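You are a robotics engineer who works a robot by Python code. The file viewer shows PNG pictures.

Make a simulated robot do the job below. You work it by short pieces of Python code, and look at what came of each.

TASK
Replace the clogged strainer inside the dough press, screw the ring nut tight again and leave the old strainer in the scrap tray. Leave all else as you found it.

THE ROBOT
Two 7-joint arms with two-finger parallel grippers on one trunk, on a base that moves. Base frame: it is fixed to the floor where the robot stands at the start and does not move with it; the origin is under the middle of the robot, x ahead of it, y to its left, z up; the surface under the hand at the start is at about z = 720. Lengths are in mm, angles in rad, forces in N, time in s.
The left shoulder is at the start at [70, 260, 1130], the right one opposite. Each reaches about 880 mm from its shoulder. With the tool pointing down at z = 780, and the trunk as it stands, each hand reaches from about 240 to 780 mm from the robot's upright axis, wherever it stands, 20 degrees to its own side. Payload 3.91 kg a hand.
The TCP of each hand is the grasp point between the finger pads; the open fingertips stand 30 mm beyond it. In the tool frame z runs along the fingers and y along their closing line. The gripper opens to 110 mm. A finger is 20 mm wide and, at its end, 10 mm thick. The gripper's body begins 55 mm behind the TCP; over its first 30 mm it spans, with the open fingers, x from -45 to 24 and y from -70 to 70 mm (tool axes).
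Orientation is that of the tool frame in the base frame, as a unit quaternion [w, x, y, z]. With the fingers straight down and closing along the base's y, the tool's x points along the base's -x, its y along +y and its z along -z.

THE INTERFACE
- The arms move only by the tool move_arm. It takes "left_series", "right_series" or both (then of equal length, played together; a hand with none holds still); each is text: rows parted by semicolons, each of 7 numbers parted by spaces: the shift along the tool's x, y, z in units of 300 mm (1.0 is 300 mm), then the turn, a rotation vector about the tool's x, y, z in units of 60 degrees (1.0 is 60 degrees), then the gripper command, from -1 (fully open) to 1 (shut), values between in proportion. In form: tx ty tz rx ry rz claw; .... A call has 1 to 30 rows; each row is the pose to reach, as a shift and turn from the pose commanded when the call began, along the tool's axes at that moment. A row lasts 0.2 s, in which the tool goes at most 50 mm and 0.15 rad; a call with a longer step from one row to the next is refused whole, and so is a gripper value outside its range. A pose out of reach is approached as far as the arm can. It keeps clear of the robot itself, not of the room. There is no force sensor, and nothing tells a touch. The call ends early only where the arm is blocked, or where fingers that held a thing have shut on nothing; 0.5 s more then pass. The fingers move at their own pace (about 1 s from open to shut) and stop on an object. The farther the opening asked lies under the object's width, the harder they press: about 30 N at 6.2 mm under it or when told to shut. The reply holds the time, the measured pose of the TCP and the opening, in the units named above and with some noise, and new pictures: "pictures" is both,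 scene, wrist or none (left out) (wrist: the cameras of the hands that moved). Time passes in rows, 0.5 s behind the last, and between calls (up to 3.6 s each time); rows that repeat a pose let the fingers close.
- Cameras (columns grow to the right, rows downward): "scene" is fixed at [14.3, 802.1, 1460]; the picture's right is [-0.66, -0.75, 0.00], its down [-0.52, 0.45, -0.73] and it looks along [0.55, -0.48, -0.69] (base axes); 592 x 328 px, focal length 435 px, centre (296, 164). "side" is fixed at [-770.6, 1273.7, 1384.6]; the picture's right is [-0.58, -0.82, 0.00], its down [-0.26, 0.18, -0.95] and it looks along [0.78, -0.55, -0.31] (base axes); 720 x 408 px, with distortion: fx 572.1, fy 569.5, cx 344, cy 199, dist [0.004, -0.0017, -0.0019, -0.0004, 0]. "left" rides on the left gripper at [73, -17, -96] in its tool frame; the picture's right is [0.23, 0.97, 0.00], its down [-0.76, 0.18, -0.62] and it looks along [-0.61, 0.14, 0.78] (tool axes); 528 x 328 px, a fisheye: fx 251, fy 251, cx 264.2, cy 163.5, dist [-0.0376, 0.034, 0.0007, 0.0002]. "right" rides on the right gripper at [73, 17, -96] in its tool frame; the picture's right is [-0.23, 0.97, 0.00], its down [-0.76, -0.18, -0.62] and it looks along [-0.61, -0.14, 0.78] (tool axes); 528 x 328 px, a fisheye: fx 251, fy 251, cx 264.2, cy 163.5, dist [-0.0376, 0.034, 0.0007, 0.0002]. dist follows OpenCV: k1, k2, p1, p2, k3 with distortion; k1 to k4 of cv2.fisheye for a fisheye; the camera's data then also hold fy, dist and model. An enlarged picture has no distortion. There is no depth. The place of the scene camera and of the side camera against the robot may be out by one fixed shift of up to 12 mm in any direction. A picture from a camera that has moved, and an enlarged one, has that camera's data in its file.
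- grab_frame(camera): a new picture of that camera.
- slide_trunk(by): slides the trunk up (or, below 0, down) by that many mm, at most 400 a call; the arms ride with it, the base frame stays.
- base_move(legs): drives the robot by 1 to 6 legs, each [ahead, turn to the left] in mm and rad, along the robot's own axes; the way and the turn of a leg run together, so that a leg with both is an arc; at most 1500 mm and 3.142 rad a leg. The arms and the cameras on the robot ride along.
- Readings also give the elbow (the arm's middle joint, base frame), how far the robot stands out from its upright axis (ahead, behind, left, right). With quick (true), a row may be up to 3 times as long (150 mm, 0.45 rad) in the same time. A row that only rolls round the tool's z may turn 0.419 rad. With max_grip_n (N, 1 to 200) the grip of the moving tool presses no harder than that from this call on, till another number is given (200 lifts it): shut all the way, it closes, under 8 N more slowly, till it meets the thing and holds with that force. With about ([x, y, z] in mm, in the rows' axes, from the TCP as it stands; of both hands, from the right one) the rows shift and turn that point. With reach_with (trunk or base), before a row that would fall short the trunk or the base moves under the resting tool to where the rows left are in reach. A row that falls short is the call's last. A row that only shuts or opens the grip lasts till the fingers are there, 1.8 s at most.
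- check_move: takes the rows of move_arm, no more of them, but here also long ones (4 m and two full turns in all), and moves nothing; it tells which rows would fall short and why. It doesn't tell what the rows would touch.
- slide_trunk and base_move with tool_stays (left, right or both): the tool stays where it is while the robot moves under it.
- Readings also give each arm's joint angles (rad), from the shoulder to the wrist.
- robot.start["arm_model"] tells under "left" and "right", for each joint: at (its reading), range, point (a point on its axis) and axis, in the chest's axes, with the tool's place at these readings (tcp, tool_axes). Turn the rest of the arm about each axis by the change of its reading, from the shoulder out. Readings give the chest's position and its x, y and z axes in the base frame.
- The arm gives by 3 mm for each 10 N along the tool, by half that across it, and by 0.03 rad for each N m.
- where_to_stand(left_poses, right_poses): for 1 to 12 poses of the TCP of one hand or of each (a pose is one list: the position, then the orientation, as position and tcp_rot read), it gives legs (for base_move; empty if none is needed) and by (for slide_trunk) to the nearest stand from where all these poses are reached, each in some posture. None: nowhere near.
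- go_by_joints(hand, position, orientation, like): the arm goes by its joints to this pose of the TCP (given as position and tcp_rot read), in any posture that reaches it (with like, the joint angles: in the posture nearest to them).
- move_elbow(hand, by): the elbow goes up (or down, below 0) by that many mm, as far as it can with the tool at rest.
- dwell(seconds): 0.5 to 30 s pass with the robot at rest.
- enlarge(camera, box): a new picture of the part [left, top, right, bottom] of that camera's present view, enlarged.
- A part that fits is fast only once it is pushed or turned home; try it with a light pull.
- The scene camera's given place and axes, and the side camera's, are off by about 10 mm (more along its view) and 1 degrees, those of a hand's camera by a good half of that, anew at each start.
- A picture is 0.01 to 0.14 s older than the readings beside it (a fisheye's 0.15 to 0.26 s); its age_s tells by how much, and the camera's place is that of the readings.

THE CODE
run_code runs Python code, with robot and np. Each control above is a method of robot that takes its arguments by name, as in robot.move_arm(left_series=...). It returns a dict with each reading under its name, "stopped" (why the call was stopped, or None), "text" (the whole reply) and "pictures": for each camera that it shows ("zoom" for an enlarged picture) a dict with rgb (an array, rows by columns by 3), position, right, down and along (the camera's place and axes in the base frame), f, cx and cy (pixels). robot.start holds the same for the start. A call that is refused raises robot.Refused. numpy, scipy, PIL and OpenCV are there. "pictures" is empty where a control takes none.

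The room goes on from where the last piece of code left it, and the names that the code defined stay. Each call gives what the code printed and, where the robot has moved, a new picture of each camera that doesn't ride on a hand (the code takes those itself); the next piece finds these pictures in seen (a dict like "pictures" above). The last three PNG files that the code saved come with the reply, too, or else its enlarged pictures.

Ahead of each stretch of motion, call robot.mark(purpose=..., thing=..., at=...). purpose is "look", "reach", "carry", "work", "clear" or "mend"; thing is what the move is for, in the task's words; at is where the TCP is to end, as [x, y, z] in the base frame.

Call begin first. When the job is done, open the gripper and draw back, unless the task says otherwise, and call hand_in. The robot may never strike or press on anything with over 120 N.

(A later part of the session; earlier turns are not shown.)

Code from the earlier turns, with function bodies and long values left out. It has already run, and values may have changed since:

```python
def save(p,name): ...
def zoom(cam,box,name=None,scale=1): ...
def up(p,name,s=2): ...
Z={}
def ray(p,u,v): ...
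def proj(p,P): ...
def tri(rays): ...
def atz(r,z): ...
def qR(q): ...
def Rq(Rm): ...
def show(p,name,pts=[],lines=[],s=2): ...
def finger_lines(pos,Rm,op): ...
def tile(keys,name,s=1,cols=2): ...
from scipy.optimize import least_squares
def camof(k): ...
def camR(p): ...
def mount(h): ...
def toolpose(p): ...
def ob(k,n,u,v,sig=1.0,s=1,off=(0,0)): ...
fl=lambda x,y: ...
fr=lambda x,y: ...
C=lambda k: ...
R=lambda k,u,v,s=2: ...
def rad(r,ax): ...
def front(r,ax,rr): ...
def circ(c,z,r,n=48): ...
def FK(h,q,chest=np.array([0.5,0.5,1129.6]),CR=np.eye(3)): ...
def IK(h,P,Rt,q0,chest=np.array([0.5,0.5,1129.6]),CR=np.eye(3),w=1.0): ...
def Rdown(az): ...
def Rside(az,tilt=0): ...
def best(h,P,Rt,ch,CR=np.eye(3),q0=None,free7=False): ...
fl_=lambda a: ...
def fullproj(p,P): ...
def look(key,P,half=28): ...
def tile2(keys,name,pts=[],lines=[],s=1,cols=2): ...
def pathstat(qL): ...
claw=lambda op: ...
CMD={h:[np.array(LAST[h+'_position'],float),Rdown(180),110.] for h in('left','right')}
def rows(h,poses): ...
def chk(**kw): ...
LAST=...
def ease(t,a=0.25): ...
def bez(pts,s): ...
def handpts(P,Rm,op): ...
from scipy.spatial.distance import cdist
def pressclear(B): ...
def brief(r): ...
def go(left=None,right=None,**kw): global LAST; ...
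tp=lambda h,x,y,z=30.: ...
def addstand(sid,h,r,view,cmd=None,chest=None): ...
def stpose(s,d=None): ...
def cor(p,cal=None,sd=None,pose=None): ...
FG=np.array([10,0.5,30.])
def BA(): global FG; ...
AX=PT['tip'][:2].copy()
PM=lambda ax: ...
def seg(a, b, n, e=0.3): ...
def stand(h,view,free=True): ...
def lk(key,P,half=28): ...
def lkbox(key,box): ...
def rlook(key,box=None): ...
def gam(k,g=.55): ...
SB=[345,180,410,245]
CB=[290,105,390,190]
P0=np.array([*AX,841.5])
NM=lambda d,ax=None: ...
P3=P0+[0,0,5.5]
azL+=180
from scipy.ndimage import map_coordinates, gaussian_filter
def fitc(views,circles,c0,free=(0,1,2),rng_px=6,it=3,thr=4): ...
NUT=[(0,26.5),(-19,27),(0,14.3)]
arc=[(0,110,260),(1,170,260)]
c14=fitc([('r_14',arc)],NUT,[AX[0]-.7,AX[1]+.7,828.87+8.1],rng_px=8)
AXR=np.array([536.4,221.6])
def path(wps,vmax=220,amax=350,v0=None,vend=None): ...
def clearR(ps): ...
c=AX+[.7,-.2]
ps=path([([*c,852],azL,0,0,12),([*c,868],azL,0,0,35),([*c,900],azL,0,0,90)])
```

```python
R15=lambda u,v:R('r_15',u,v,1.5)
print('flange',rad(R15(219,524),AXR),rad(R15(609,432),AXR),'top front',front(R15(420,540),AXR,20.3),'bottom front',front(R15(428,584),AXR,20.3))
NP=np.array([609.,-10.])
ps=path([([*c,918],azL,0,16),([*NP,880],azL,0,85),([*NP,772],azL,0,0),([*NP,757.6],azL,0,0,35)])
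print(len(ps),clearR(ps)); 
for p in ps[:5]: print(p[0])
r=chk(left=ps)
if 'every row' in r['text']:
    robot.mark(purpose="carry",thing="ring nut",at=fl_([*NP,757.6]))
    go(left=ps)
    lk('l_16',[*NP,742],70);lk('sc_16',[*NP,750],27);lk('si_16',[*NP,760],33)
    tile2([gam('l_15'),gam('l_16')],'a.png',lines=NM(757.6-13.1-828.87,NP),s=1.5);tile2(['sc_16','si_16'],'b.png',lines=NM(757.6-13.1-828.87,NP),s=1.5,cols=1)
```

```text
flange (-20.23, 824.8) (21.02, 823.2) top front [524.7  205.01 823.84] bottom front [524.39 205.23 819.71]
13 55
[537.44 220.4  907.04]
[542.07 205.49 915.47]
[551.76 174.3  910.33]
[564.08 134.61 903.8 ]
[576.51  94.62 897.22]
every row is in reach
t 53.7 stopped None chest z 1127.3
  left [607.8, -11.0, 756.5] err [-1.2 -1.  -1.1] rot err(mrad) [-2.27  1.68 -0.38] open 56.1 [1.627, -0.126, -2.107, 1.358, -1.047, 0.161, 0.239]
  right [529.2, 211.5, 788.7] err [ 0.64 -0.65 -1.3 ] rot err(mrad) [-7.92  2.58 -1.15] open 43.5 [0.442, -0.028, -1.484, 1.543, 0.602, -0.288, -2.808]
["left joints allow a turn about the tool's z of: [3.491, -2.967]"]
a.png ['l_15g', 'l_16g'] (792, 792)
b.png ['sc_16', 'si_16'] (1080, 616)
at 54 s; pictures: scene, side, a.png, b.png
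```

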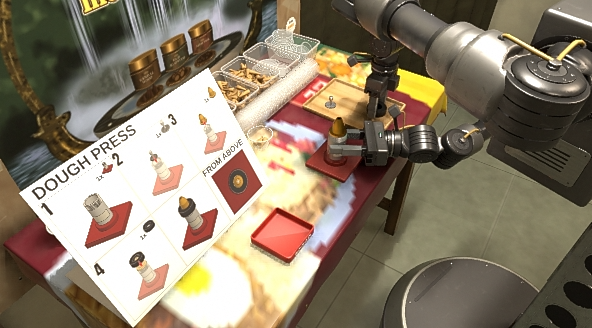

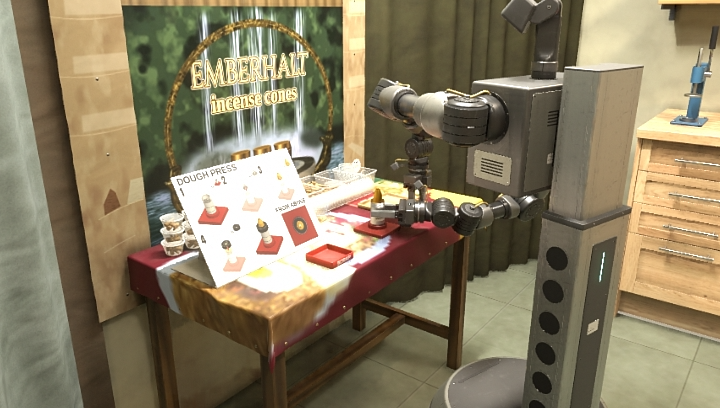

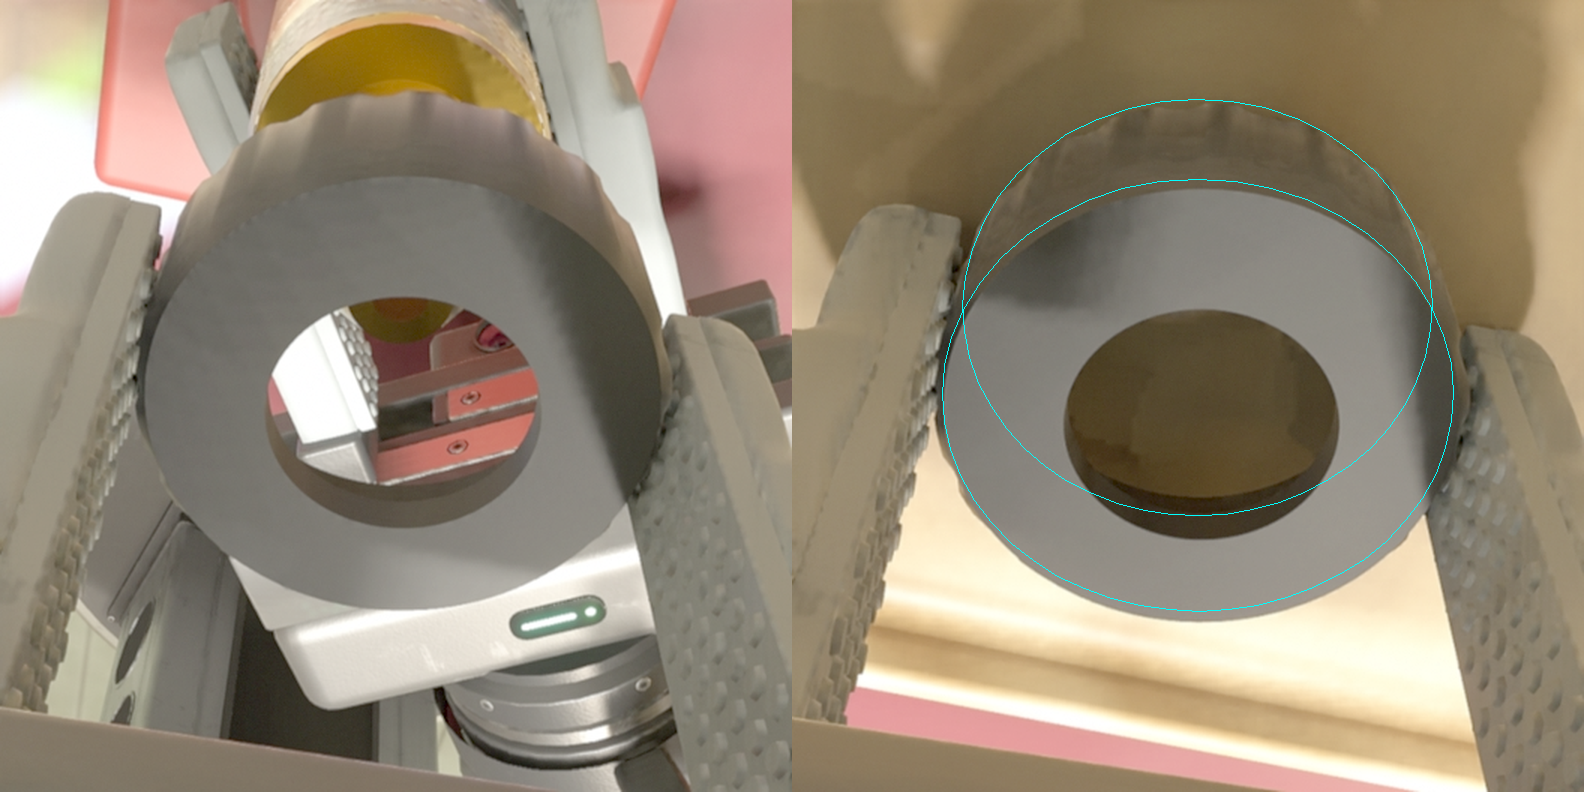

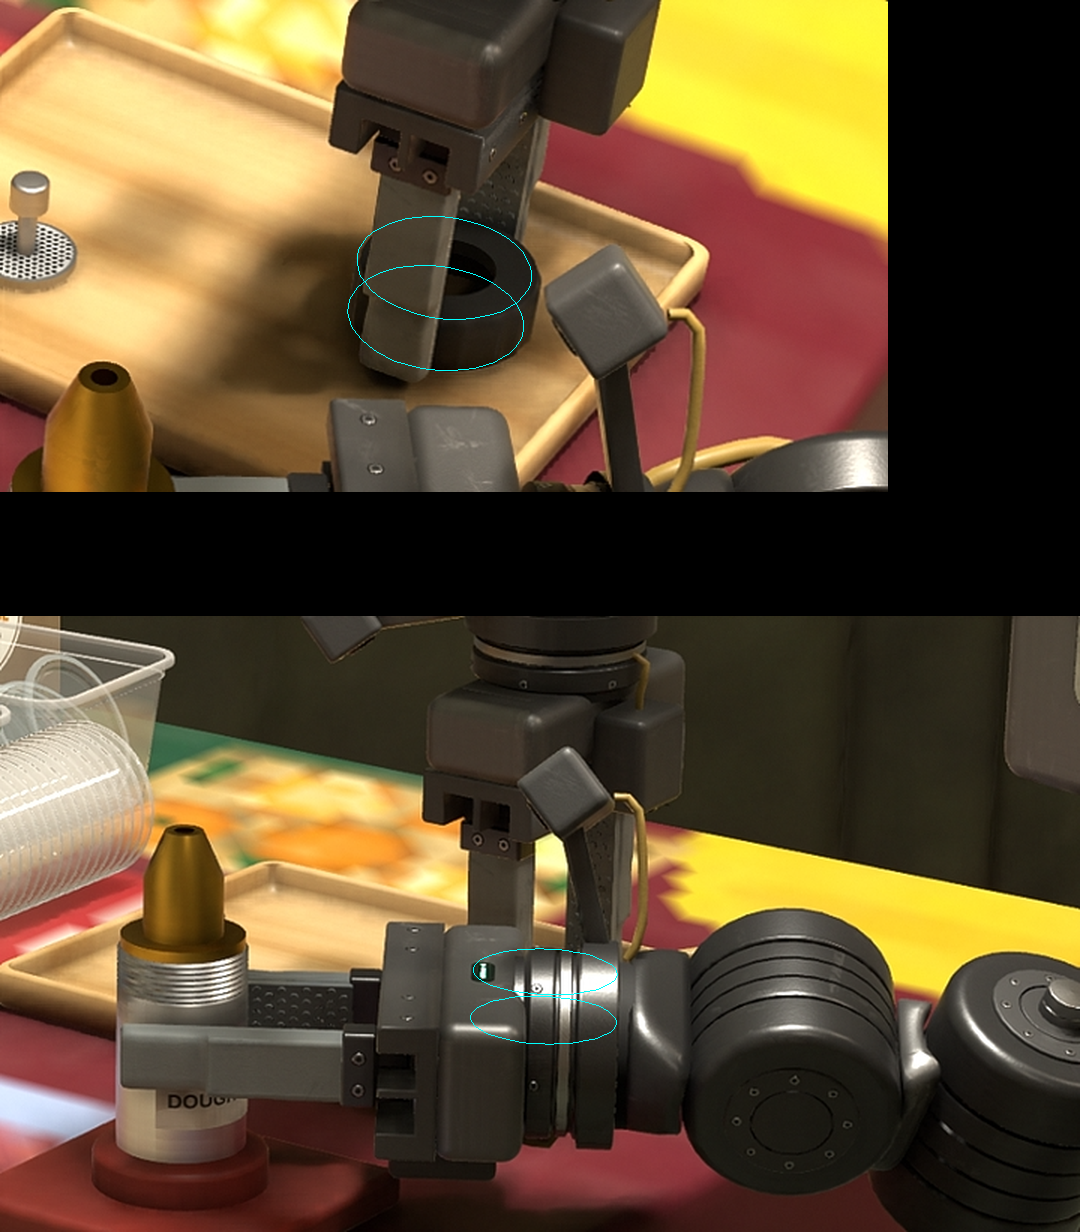

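```python
p=CMD['left'][0]
robot.mark(purpose="clear",thing="ring nut",at=fl_(p))
go(left=[(p,Rdown(azL),70)])
lk('l_17',[*NP,742],70)
ps=path([([*NP,790],azL,70,0,120),([*NP,880],azL,70,80),([*AX,925],30,50,22),([*AX,880],30,48,0),([*AX,856.5],30,44,0,80)]); print(len(ps),clearR(ps))
for p in ps[-7:]: print(p[0])
robot.mark(purpose="reach",thing="nozzle",at=fl_([*AX,856.5]))
go(left=ps); azL=30
rlook('r_18');lk('l_18',[*AX,845],70);lk('sc_18',[*NP,750],27)
ZM=lambda ax,d=0:[circ(ax,860+d,6.3),circ(ax,824+d,20.6),circ(ax,820+d,20.6)]
tile2([gam('r_18'),gam('l_18')],'a.png',lines=ZM(AX),s=1.5);tile2([gam('l_17'),'sc_18'],'b.png',lines=NM(757.6-13.1-828.87,NP),s=1.5)
```

```text
t 54.3 stopped None chest z 1127.3
  left [607.8, -11.0, 756.4] err [-1.2 -1.  -1.2] rot err(mrad) [-4.25  1.39 -0.38] open 70.2 [1.627, -0.126, -2.107, 1.358, -1.047, 0.161, 0.237]
  right [529.2, 211.5, 788.7] err [ 0.64 -0.65 -1.3 ] rot err(mrad) [-4.76  1.29 -0.58] open 43.5 [0.442, -0.028, -1.484, 1.543, 0.602, -0.288, -2.808]
["left joints allow a turn about the tool's z of: [3.491, -2.967]"]
13 27
[570.12 114.06 904.16]
[557.2  155.32 912.2 ]
[544.27 196.57 920.23]
[536.6  221.06 903.54]
[536.59 221.07 880.02]
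[536.59 221.07 864.09]
[536.59 221.07 856.5 ]
t 57.3 stopped None chest z 1131.9
  left [537.5, 221.5, 857.6] err [0.91 0.43 1.1 ] rot err(mrad) [1.93 0.52 1.62] open 44.8 [1.848, 0.552, -2.028, 2.128, -1.187, 0.042, 0.48]
  right [529.2, 211.5, 788.7] err [ 0.64 -0.65 -1.3 ] rot err(mrad) [-4.76  1.29 -0.58] open 43.5 [0.44, -0.026, -1.484, 1.536, 0.6, -0.279, -2.803]
["left joints allow a turn about the tool's z of: [3.491, -2.443]"]
a.png ['r_18g', 'l_18g'] (792, 792)
b.png ['l_17g', 'sc_18'] (888, 792)
at 57 s; pictures: scene, side, a.png, b.png
```

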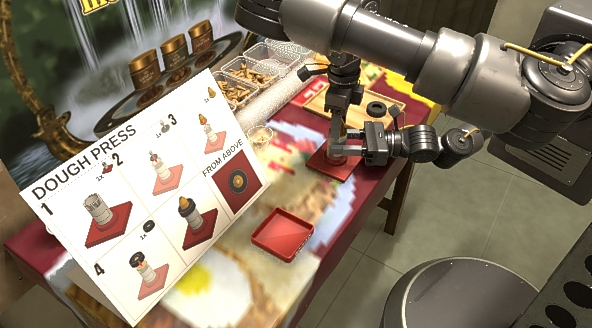

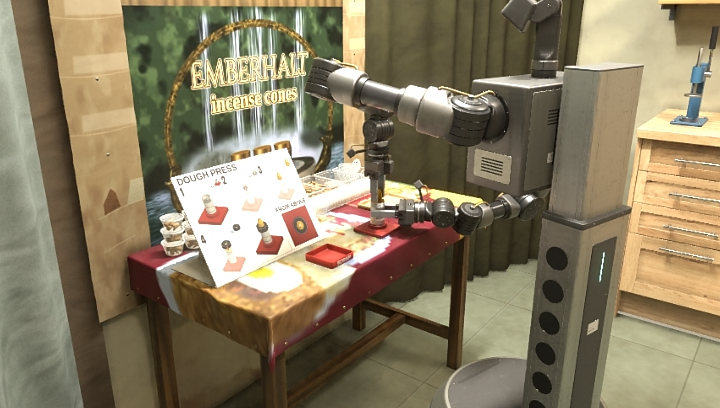

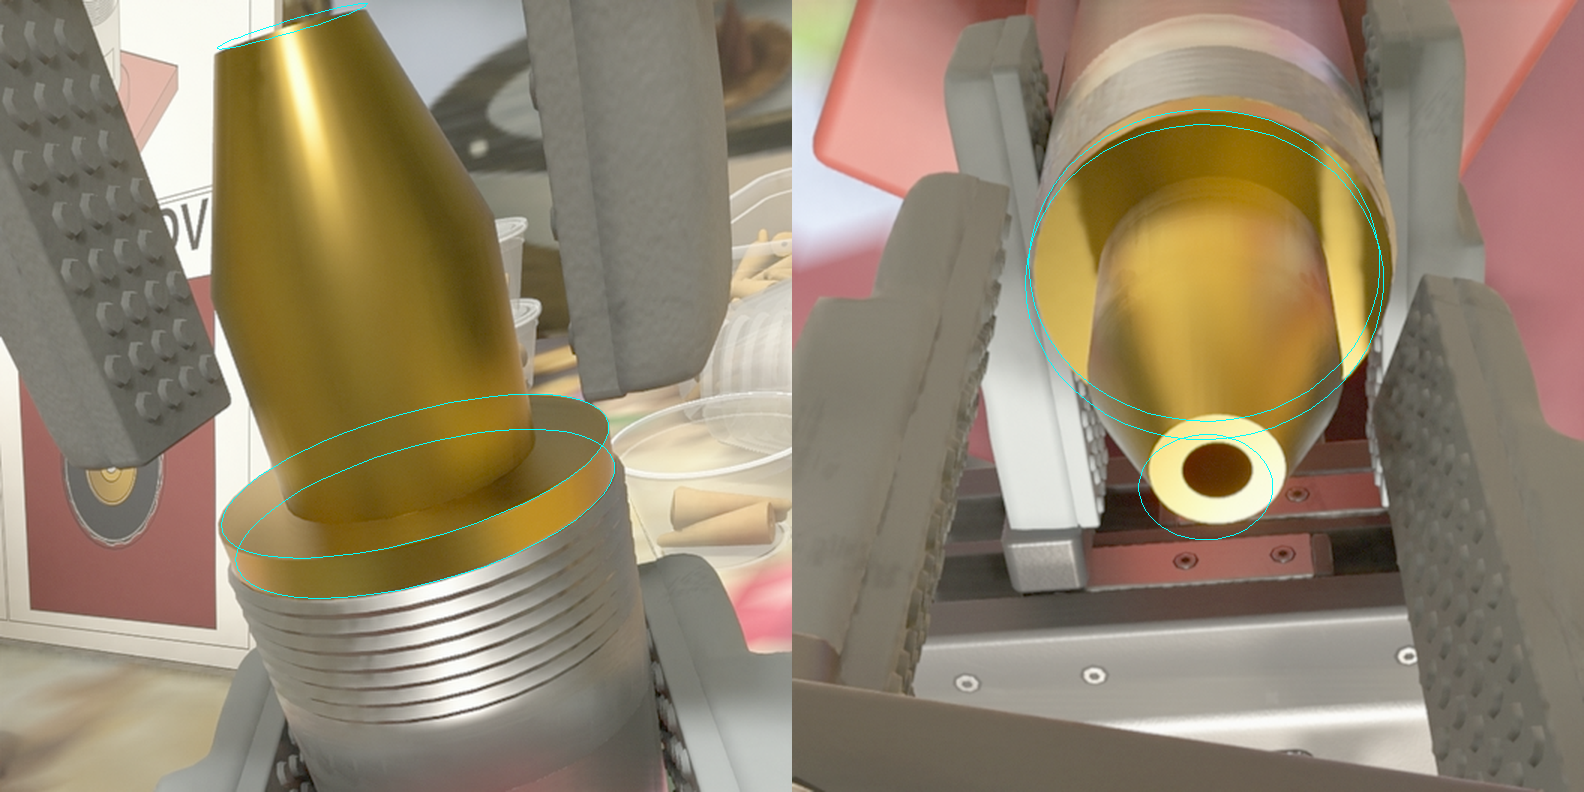

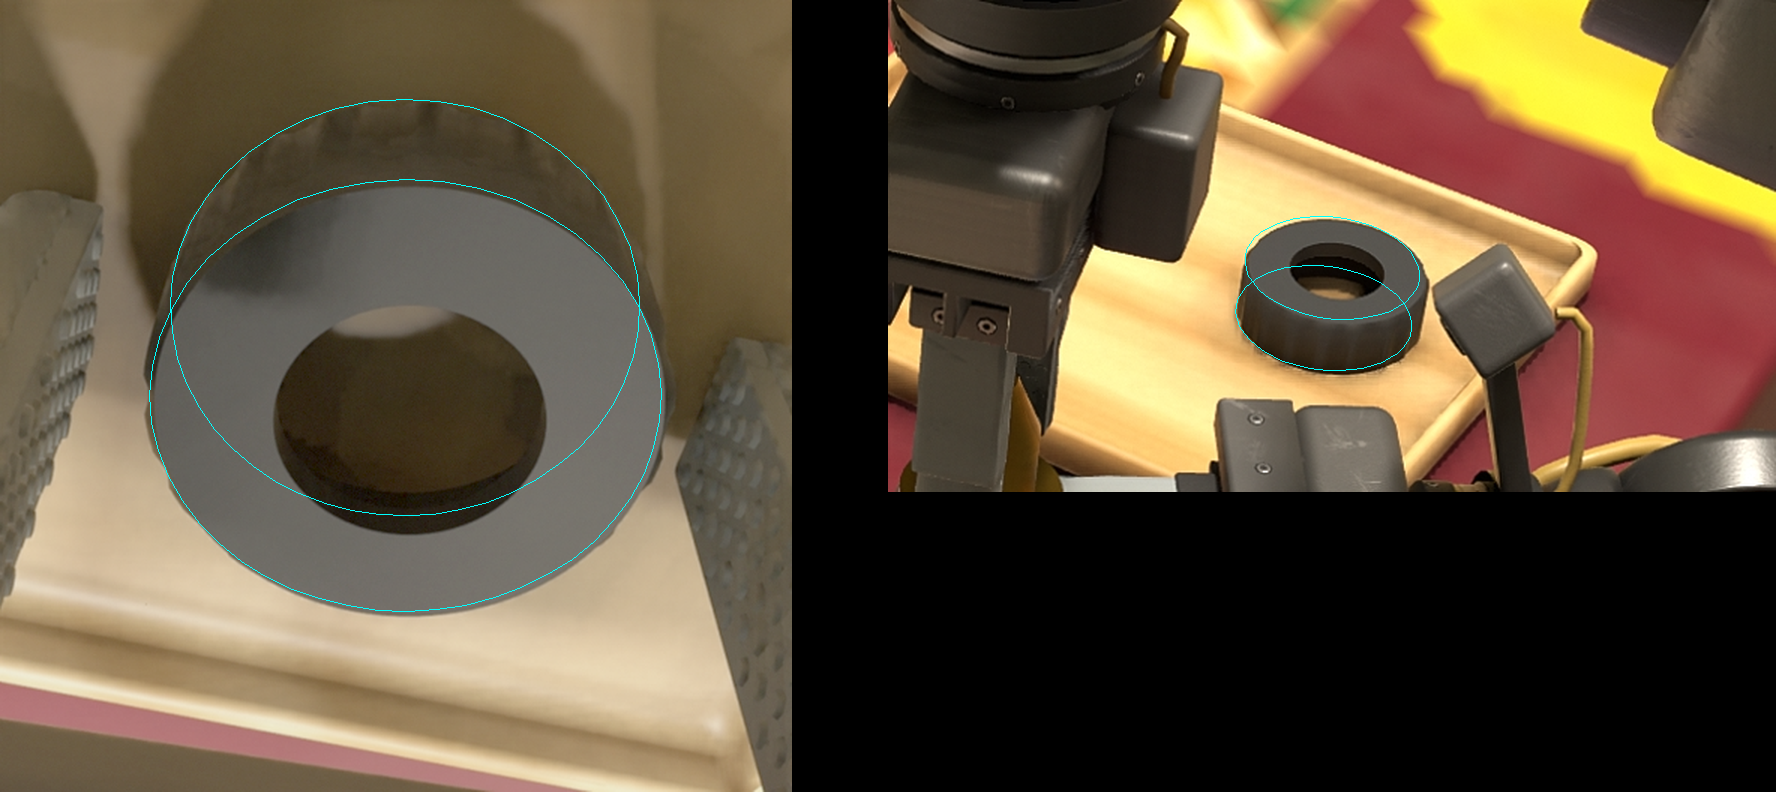

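```python
NOZ=[(0,6.35),(-36,20.6),(-40,20.6),(0,3.3)]
def intool(k,c):
    p,Rm=stpose(Z[k]['st']); return Rm.T@(np.array(c)-p), np.array(c)-p
g0=atz(R('l_18',1217-792,469,1.5),860); print(g0)
f_=fitc([('l_18',[(0,0,360),(3,0,360),(1,-80,120)])],NOZ,g0); print(f_,intool('l_18',f_[0]))
f_=fitc([('l_18',[(0,0,360),(3,0,360),(1,-80,120)])],NOZ,g0,free=(0,1)); print(f_,intool('l_18',f_[0]),stpose(Z['l_18']['st'])[0])
fr_=fitc([('r_18',[(1,110,360),(2,170,290)])],NOZ,[*AXR,860]); print(fr_)
fn=fitc([('l_17',[(0,0,360),(2,0,360)])],NUT,[*NP,744]); print('nut',fn,intool('l_17',fn[0]))
fn2=fitc([('l_16',[(0,0,360),(2,0,360)])],NUT,[*NP,744.5],rng_px=9); print('nut held',fn2,intool('l_16',fn2[0]))
print(fitc([('sc_18',[(0,0,360),(2,0,360)])],NUT,[*NP,744],free=(0,1)))
tile2([gam('r_18'),gam('l_18')],'a.png',lines=ZM(f_[0][:2])+finger_lines(CMD['left'][0],CMD['left'][1],45.8),s=1.5)
```

```text
[539.02 221.91 860.  ]
(array([538.64, 221.51, 859.55]), 404, 0.31) (array([ 1.92,  0.92, -2.88]), array([2.13, 0.16, 2.88]))
(array([538.88, 221.75, 860.  ]), 388, 0.25) (array([ 2.25,  0.83, -3.33]), array([2.37, 0.4 , 3.33])) [536.52 221.35 856.67]
(array([536.06, 220.67, 860.2 ]), 173, 0.27)
nut (array([608.62, -10.67, 744.65]), 340, 0.25) (array([ 0.29, -0.11, 13.32]), array([  0.28,   0.16, -13.32]))
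nut held (array([608.85, -10.47, 745.94]), 332, 0.25) (array([ 0.56, -0.22, 12.06]), array([  0.51,   0.36, -12.06]))
(array([607.23, -10.37, 744.  ]), 333, 0.26)
a.png ['r_18g', 'l_18g'] (792, 792)
at 57 s; pictures: a.png
```

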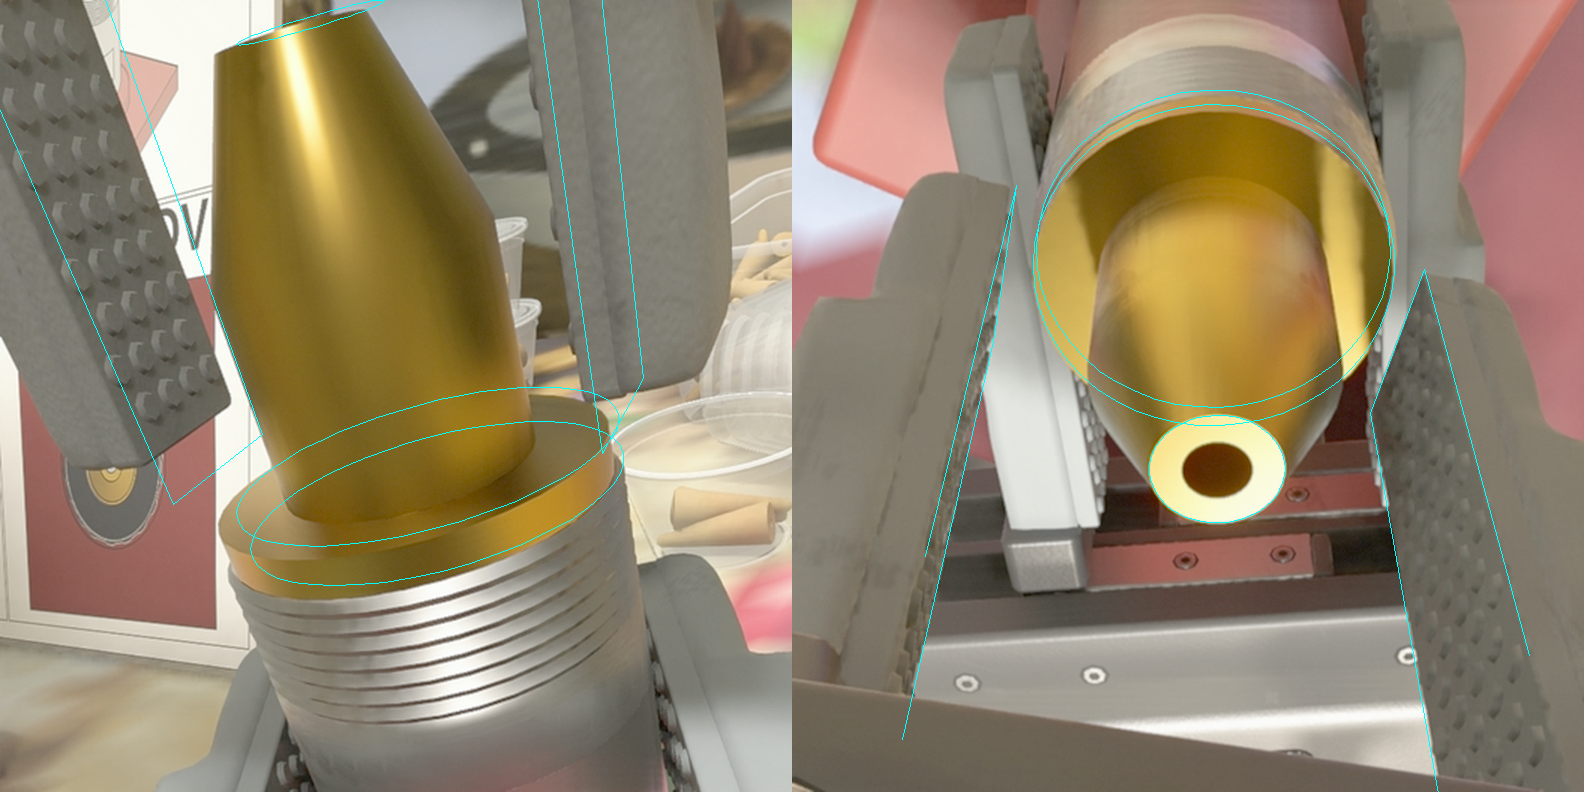

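```python
for z in (855,856,857,858):
    g0=atz(R('l_18',1217-792,469,1.5),z)
    f_=fitc([('l_18',[(0,0,360),(1,-80,120)])],NOZ,g0,rng_px=5); print(z,f_,intool('l_18',f_[0]))
# left fingertip corners as the right camera sees them
def fingerfit(k,obs,op,Rm,s=1.5):
    p=C(k)
    f=lambda x:np.concatenate([proj(p,x+Rm@np.array([sx*FG[0],sy*(op/2+FG[1]),FG[2]]))-np.array([u,v])/s for sx,sy,u,v in obs])
    r=least_squares(f,CMD['left'][0]); return r.x,r.fun
print(fingerfit('r_18',[(-1,-1,140,468),(1,-1,232,402),(-1,1,584,399)],44.8,qR(LAST['left_tcp_rot'])))
g0=atz(R('l_18',1217-792,469,1.5),857)
tile2([gam('l_18')],'a.png',lines=ZM(g0[:2],-3),s=2)
lk('si_18',[*AX,850],33); show(C('si_18'),'b.png',lines=ZM(AX)+finger_lines(CMD['left'][0],CMD['left'][1],45.8))
print(FK('left',LAST['left_joint angles'],np.array([91,0,1130]))[0])
```

```text
855 (array([538.94, 221.8 , 860.11]), 209, 0.23) (array([ 2.32,  0.81, -3.44]), array([2.42, 0.45, 3.44]))
856 (array([537.91, 220.83, 858.46]), 271, 0.49) (array([ 0.95,  1.15, -1.79]), array([ 1.4 , -0.53,  1.78]))
857 (array([537.91, 220.82, 858.46]), 271, 0.5) (array([ 0.95,  1.15, -1.78]), array([ 1.4 , -0.53,  1.78]))
858 (array([537.91, 220.82, 858.45]), 271, 0.48) (array([ 0.94,  1.15, -1.78]), array([ 1.39, -0.53,  1.78]))
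(array([534.44, 220.23, 861.61]), array([-0.79, -2.14,  0.76, -2.06,  0.11,  3.21]))
a.png ['l_18g'] (1056, 1056)
[535.05 221.33 856.15]
at 57 s; pictures: a.png, b.png
```

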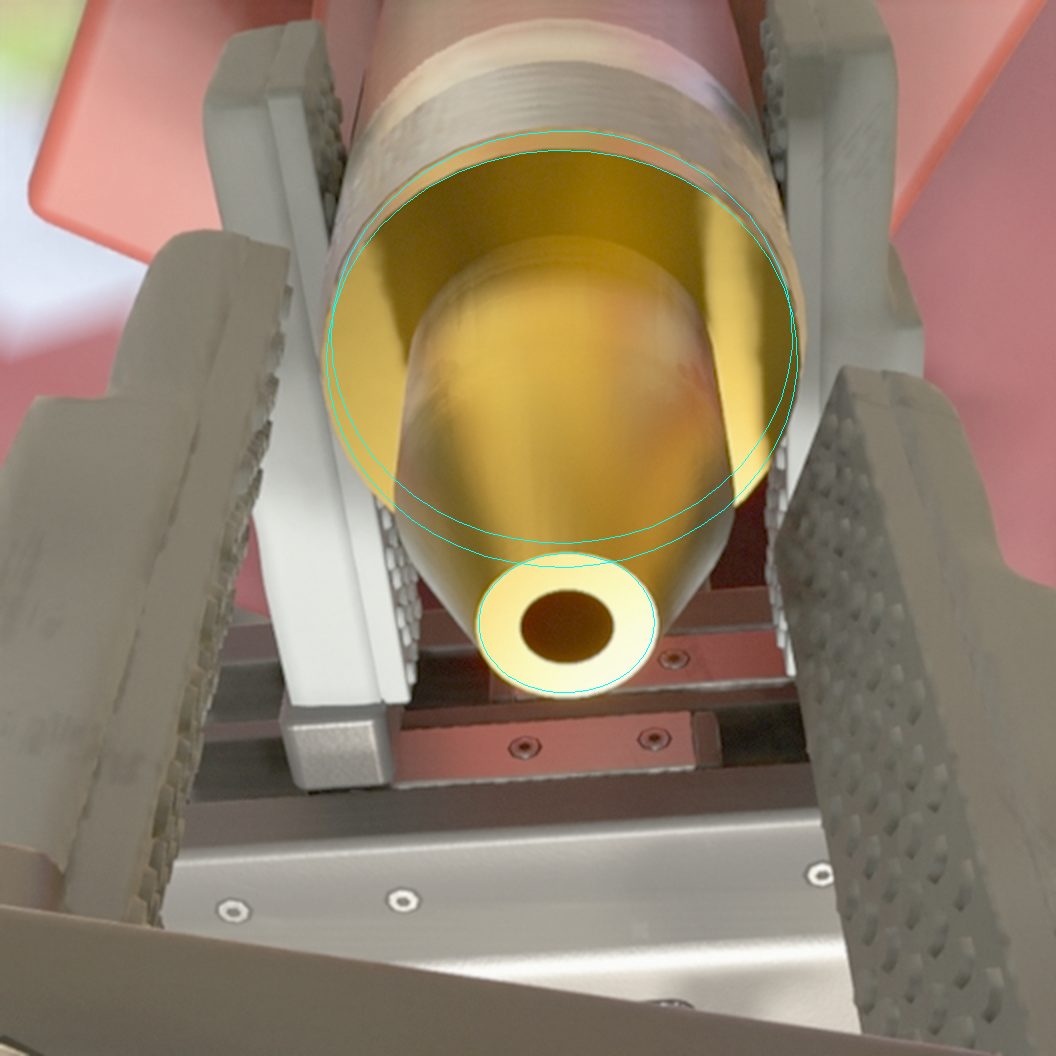

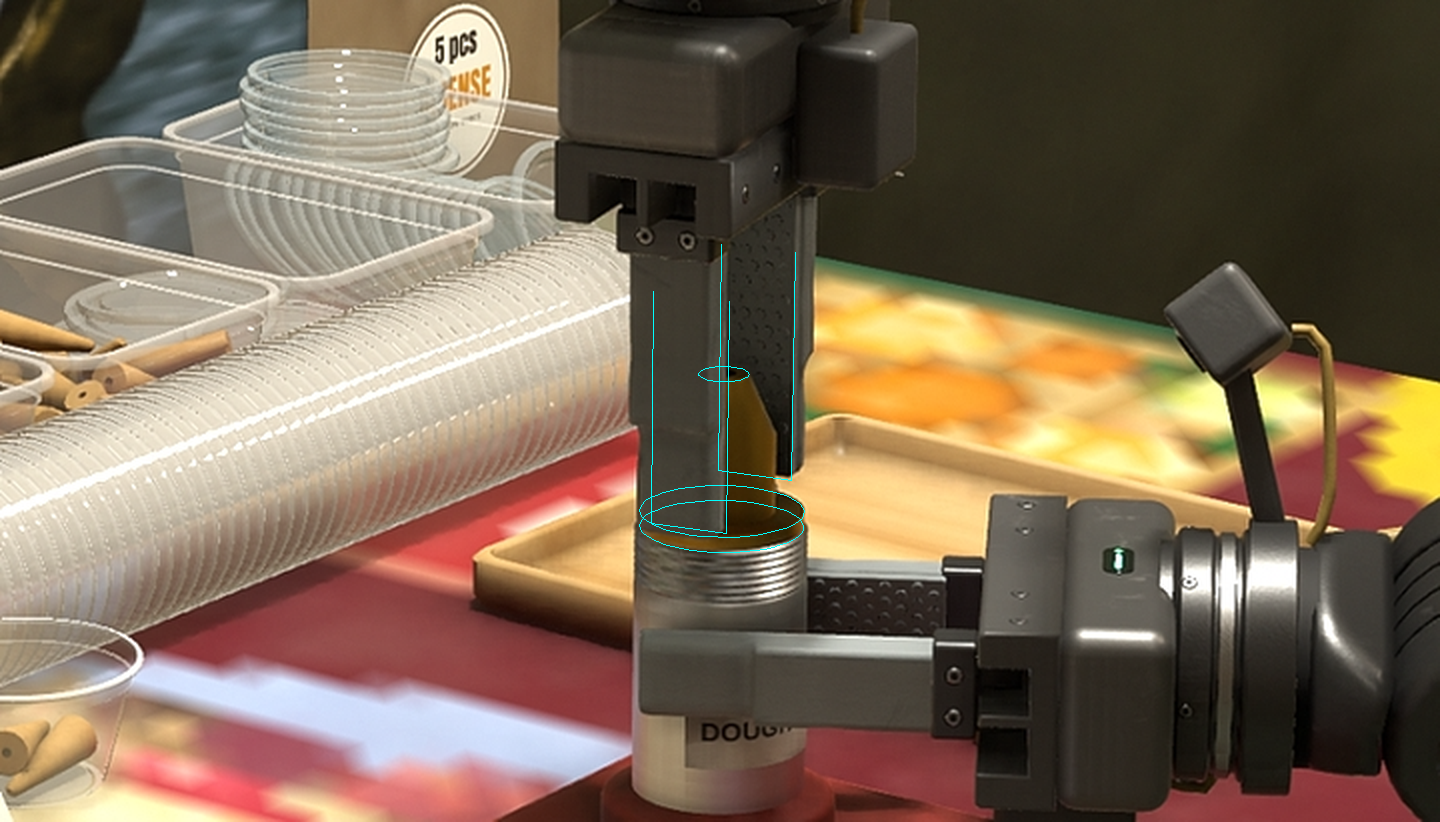

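```python
c=AX+[1.0,-.8]; PZ=np.array([*c,854.8])
robot.mark(purpose="reach",thing="nozzle",at=fl_(PZ))
go(left=[(PZ,Rdown(azL),36),(PZ,Rdown(azL),0)])
LB=[194,50,334,190]
lkbox('l_19',LB);rlook('r_19')
if 23<LAST['left_opening']<29:
    robot.mark(purpose="carry",thing="nozzle",at=fl_([*c,888]))
    go(left=path([([*c,862],azL,0,0,25),([*c,888],azL,0,0,70)]))
    lkbox('l_20',LB);rlook('r_20');lk('sc_20',[*AX,835],27);lk('si_20',[*AX,850],33)
    tile2([gam('r_19'),gam('l_19'),gam('r_20'),gam('l_20')],'a.png',s=1.5);tile2(['sc_20','si_20'],'b.png',s=2,cols=1)
```

```text
t 58.0 stopped None chest z 1131.9
  left [537.5, 220.8, 855.1] err [-0.09  0.53  0.3 ] rot err(mrad) [1.93 0.52 1.62] open 25.9 [1.843, 0.55, -2.028, 2.121, -1.185, 0.04, 0.478]
  right [529.2, 211.5, 788.7] err [ 0.64 -0.65 -1.3 ] rot err(mrad) [-4.76  1.29 -0.58] open 43.5 [0.44, -0.026, -1.484, 1.536, 0.6, -0.279, -2.803]
["left joints allow a turn about the tool's z of: [3.491, -2.443]"]
t 59.4 stopped None chest z 1131.9
  left [537.1, 221.7, 887.5] err [-0.49  1.43 -0.5 ] rot err(mrad) [1.93 0.52 1.62] open 25.8 [1.909, 0.559, -1.993, 2.145, -1.218, 0.115, 0.497]
  right [529.2, 211.5, 788.7] err [ 0.64 -0.65 -1.3 ] rot err(mrad) [-1.6   2.58 -1.15] open 43.5 [0.44, -0.026, -1.484, 1.534, 0.6, -0.278, -2.803]
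["left joints allow a turn about the tool's z of: [3.491, -2.443]"]
a.png ['r_19g', 'l_19g', 'r_20g', 'l_20g'] (792, 792)
b.png ['sc_20', 'si_20'] (1440, 822)
at 59 s; pictures: scene, side, a.png, b.png
```

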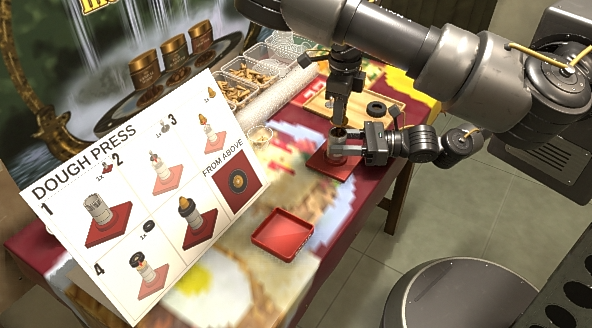

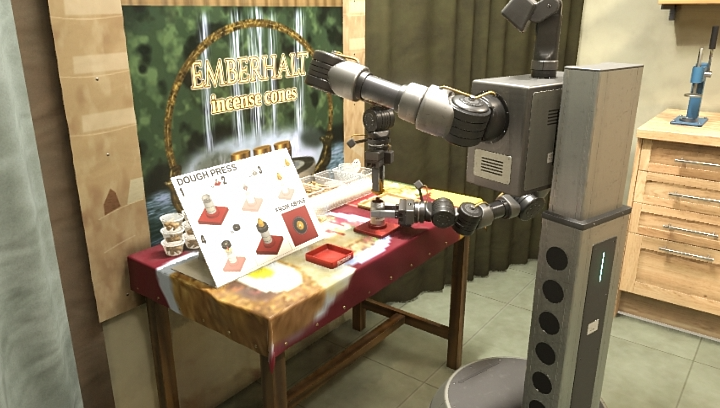

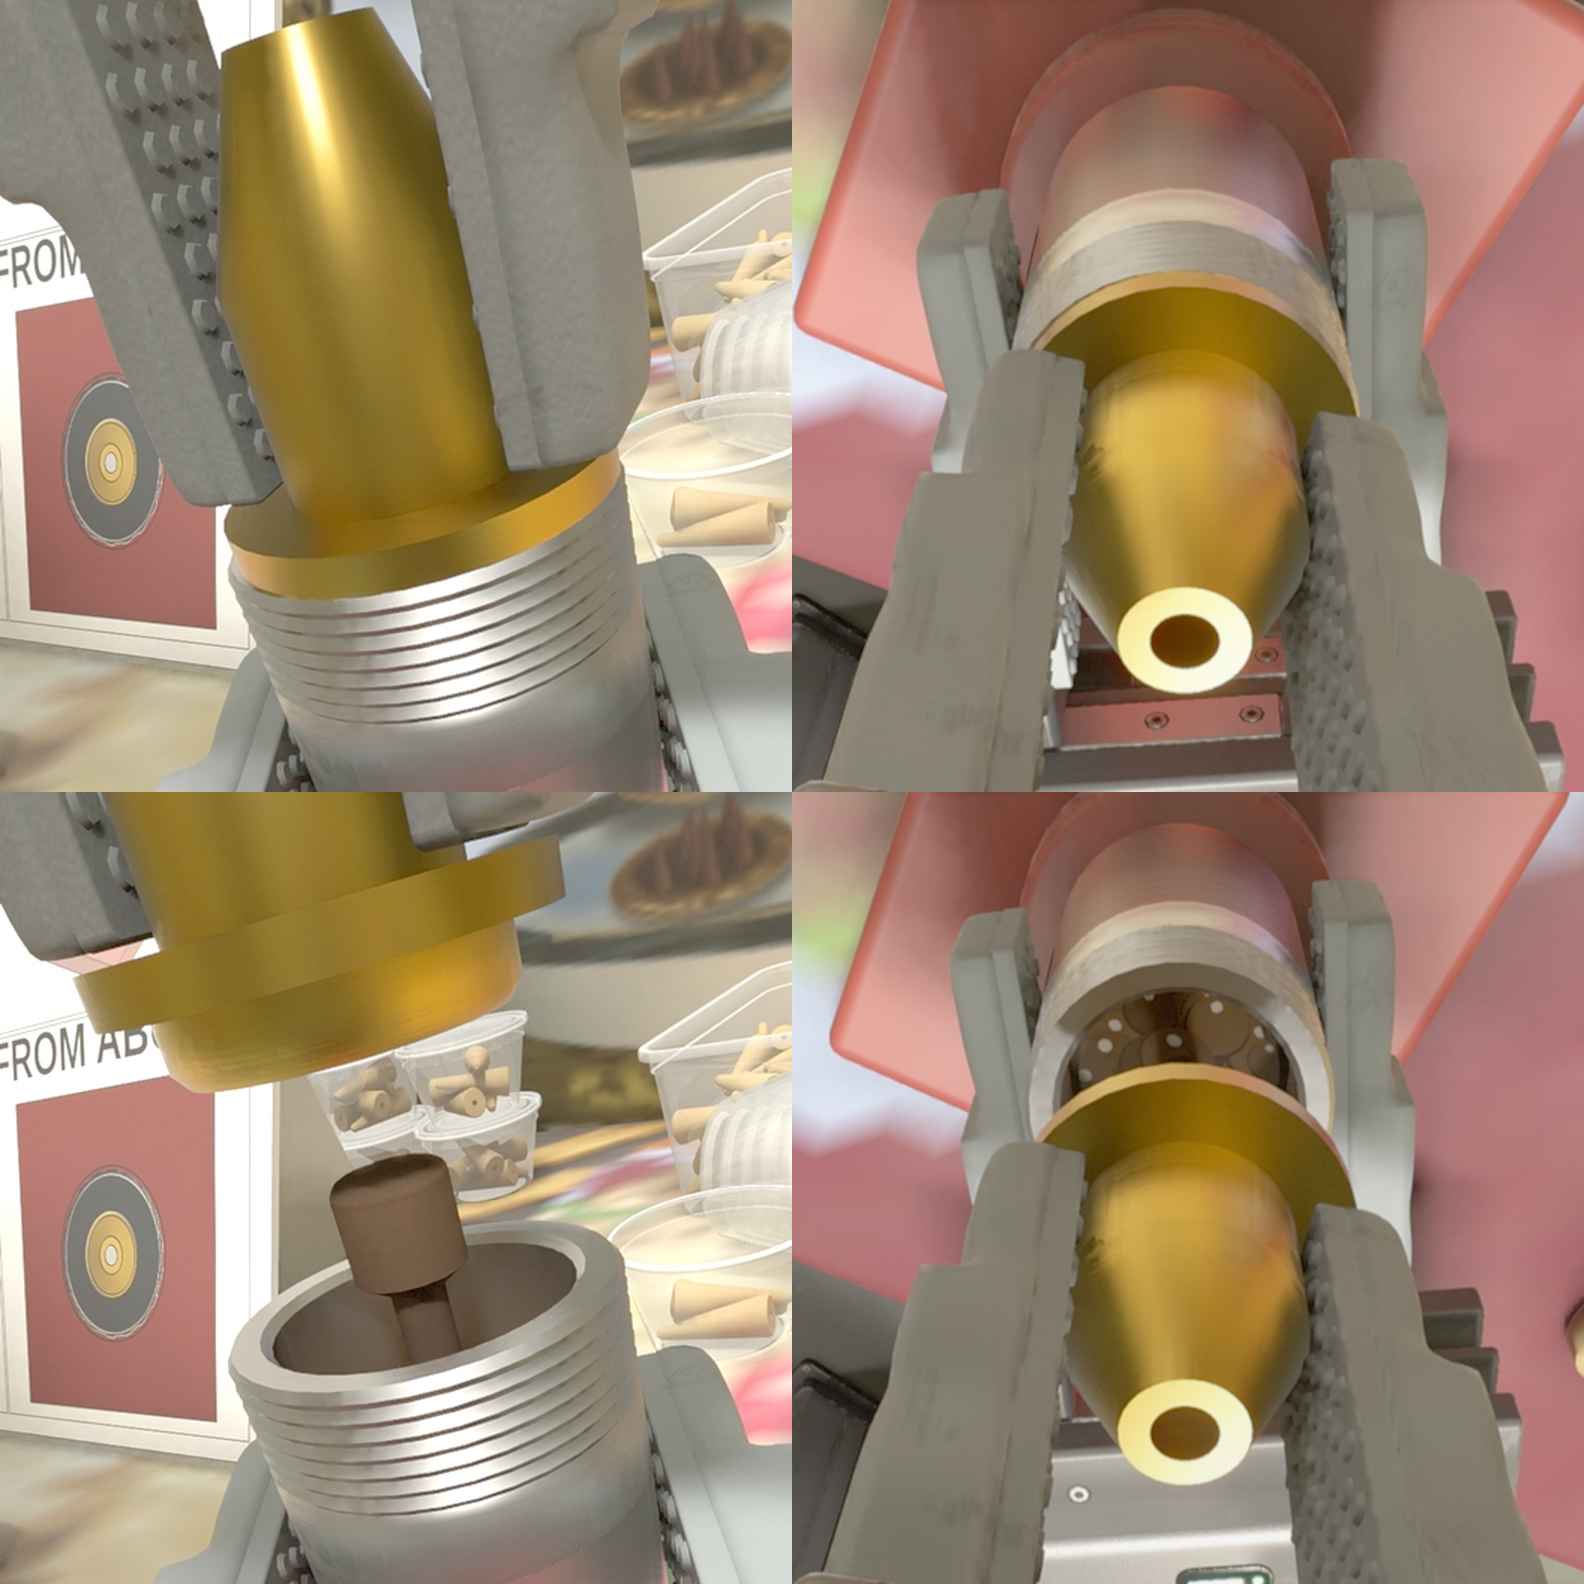

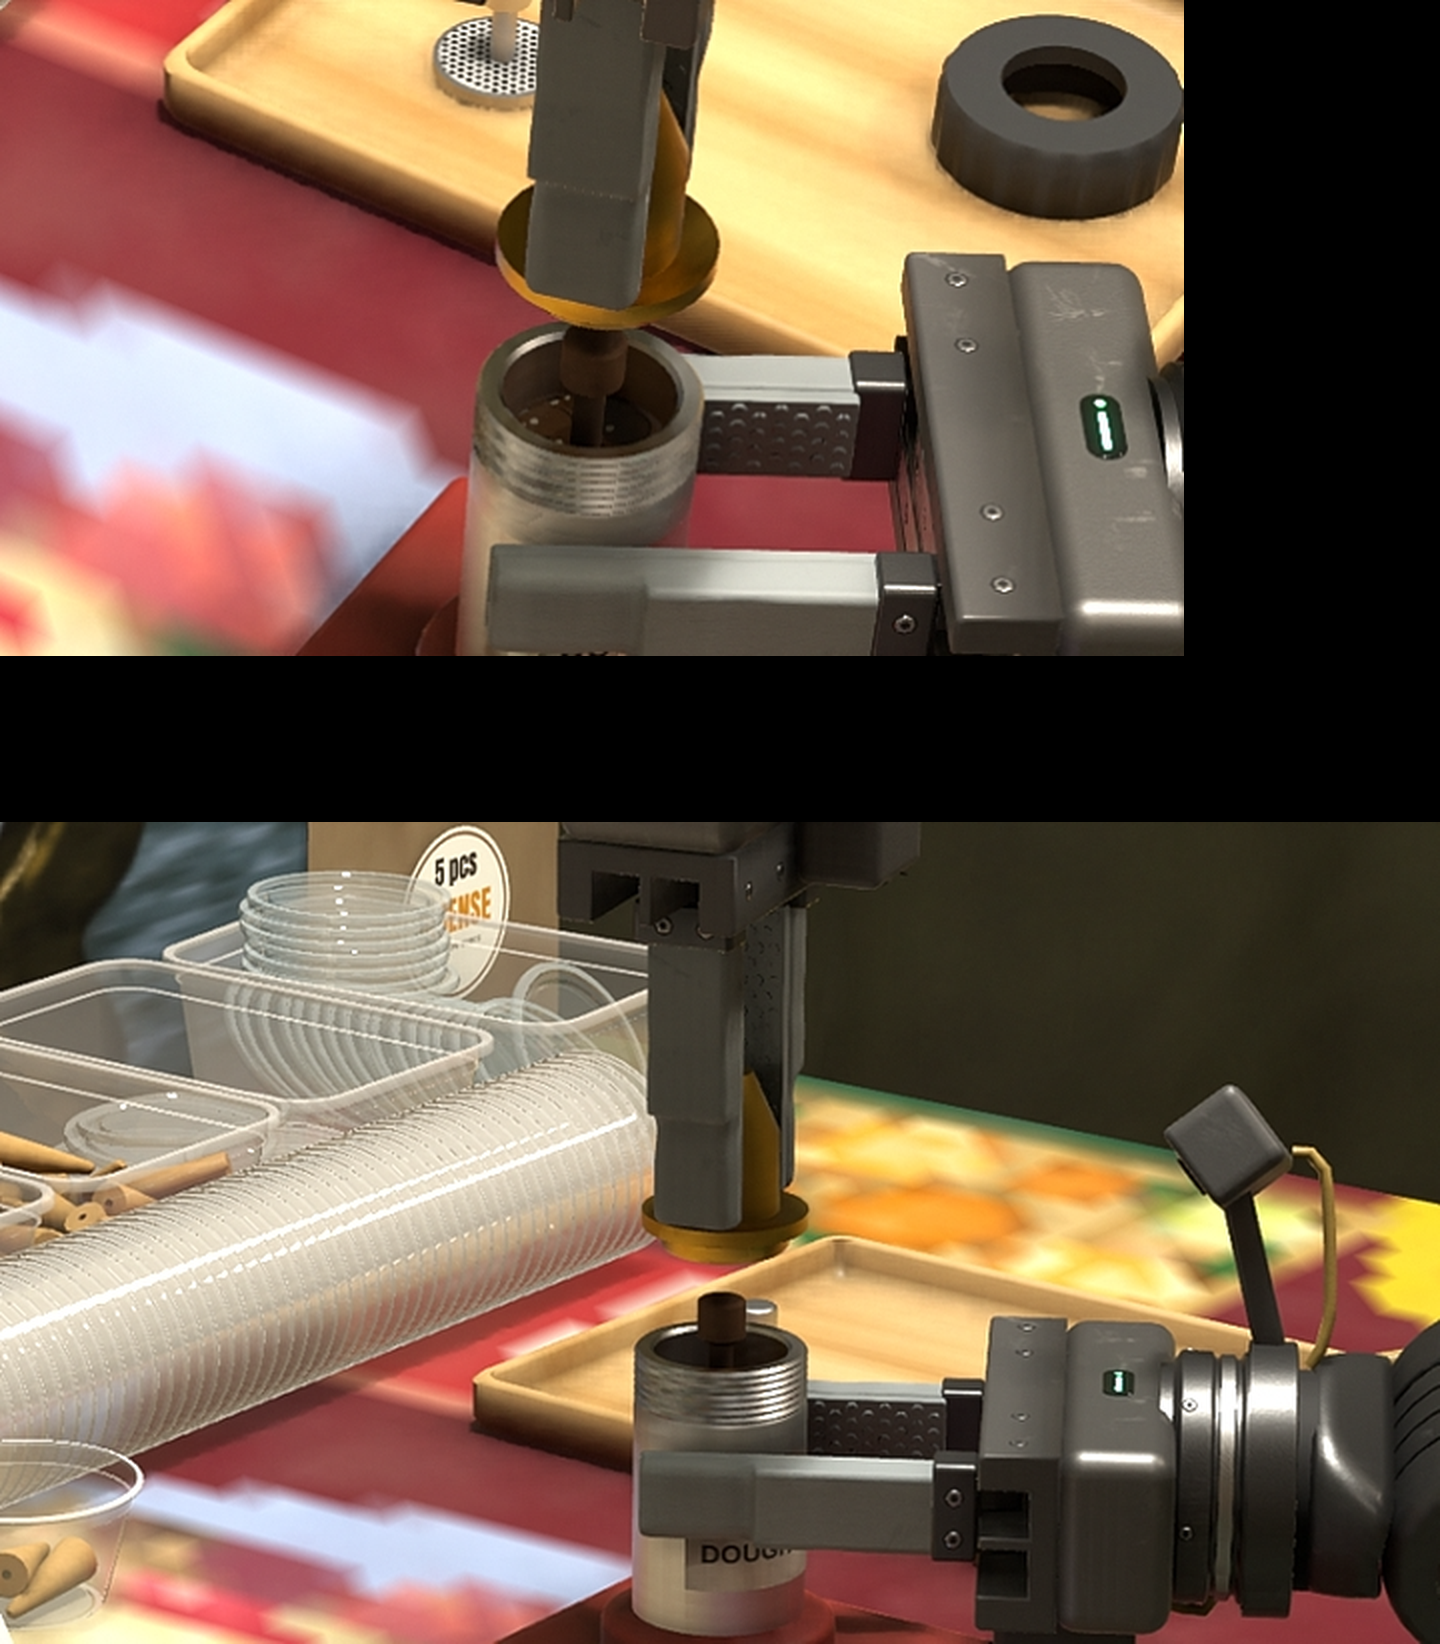

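```python
R20=lambda u,v:R('r_20',u,v-792,1.5)
cz=AXR+[.6,-.7]
print('flange',rad(R20(73,978),cz),rad(R20(558,835),cz),rad(R20(96,1033),cz),rad(R20(565,896),cz))
print('spigot',rad(R20(168,1066),cz),rad(R20(521,966),cz),rad(R20(192,1092),cz),rad(R20(506,1000),cz))
print('knob',rad(R20(330,1197),AXR),rad(R20(453,1172),AXR),rad(R20(353,1281),AXR),rad(R20(467,1252),AXR),'top',rad(R20(390,1168),AXR))
print('bore',rad(R20(273,1350),AXR),rad(R20(577,1275),AXR),'chamfer',rad(R20(258,1345),AXR),rad(R20(586,1260),AXR))
fz=fitc([('l_20',[(0,0,360),(1,-40,85)])],[(0,6.5),(-36,20.6)],atz(R('l_20',1185-792,1432-792,1.5),891.2),rng_px=6); print(fz,intool('l_20',fz[0]))
fz=fitc([('l_19',[(0,0,360),(1,-40,85)])],[(0,6.5),(-36,20.6)],atz(R('l_19',1185-792,640,1.5),858),rng_px=6); print(fz,intool('l_19',fz[0]))
```

```text
flange (-21.49, 854.1) (20.27, 854.2) (-21.48, 850.2) (20.17, 850.2)
spigot (-16.84, 846.4) (15.65, 846.2) (-15.68, 844.0) (13.86, 844.0)
knob (-5.75, 831.9) (6.7, 831.0) (-6.07, 823.4) (6.26, 823.1) top (0.75, 832.9)
bore (-16.39, 819.5) (17.05, 818.5) chamfer (-17.65, 820.6) (18.2, 819.9)
(array([536.97, 220.39, 891.53]), 238, 0.01) (array([-0.07, -0.  , -4.11]), array([-0.06, -0.03,  4.11]))
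(array([537.14, 220.57, 859.04]), 240, 0.24) (array([ 0.  , -0.04, -4.25]), array([-0.02,  0.04,  4.25]))
at 59 s; pictures: none, as the robot has not moved
```

```python
ZP=np.array([657.,42.])
ps=path([([*c,897],azL,0,8),([*ZP,880],azL,0,80),([*ZP,781],azL,0,0),([*ZP,767.0],azL,0,0,35)])
print(len(ps),clearR(ps))
robot.mark(purpose="carry",thing="nozzle",at=fl_([*ZP,767]))
go(left=ps)
lkbox('l_21',LB);lk('sc_21',[*ZP,745],27)
fz=fitc([('l_21',[(0,0,360),(1,-40,85)])],[(0,6.5),(-36,20.6)],stpose(Z['l_21']['st'])[0]+[0,0,4.15],rng_px=6); print(fz,intool('l_21',fz[0]))
tile2([gam('l_21'),'sc_21'],'a.png',s=1.5)
```

```text
12 60
t 62.2 stopped None chest z 1132.0
  left [657.2, 41.5, 767.7] err [ 0.2 -0.5  0.7] rot err(mrad) [1.93 0.52 1.62] open 25.8 [1.623, -0.026, -2.101, 1.255, -1.073, 0.209, 0.272]
  right [529.2, 211.5, 788.7] err [ 0.64 -0.65 -1.3 ] rot err(mrad) [-1.6   2.58 -1.15] open 43.5 [0.438, -0.028, -1.484, 1.532, 0.602, -0.278, -2.805]
["left joints allow a turn about the tool's z of: [3.491, -2.967]"]
(array([657.28,  42.09, 771.47]), 232, 0.23) (array([ 0.13, -0.05, -4.38]), array([0.08, 0.11, 4.38]))
a.png ['l_21g', 'sc_21'] (888, 792)
at 62 s; pictures: scene, side, a.png
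```

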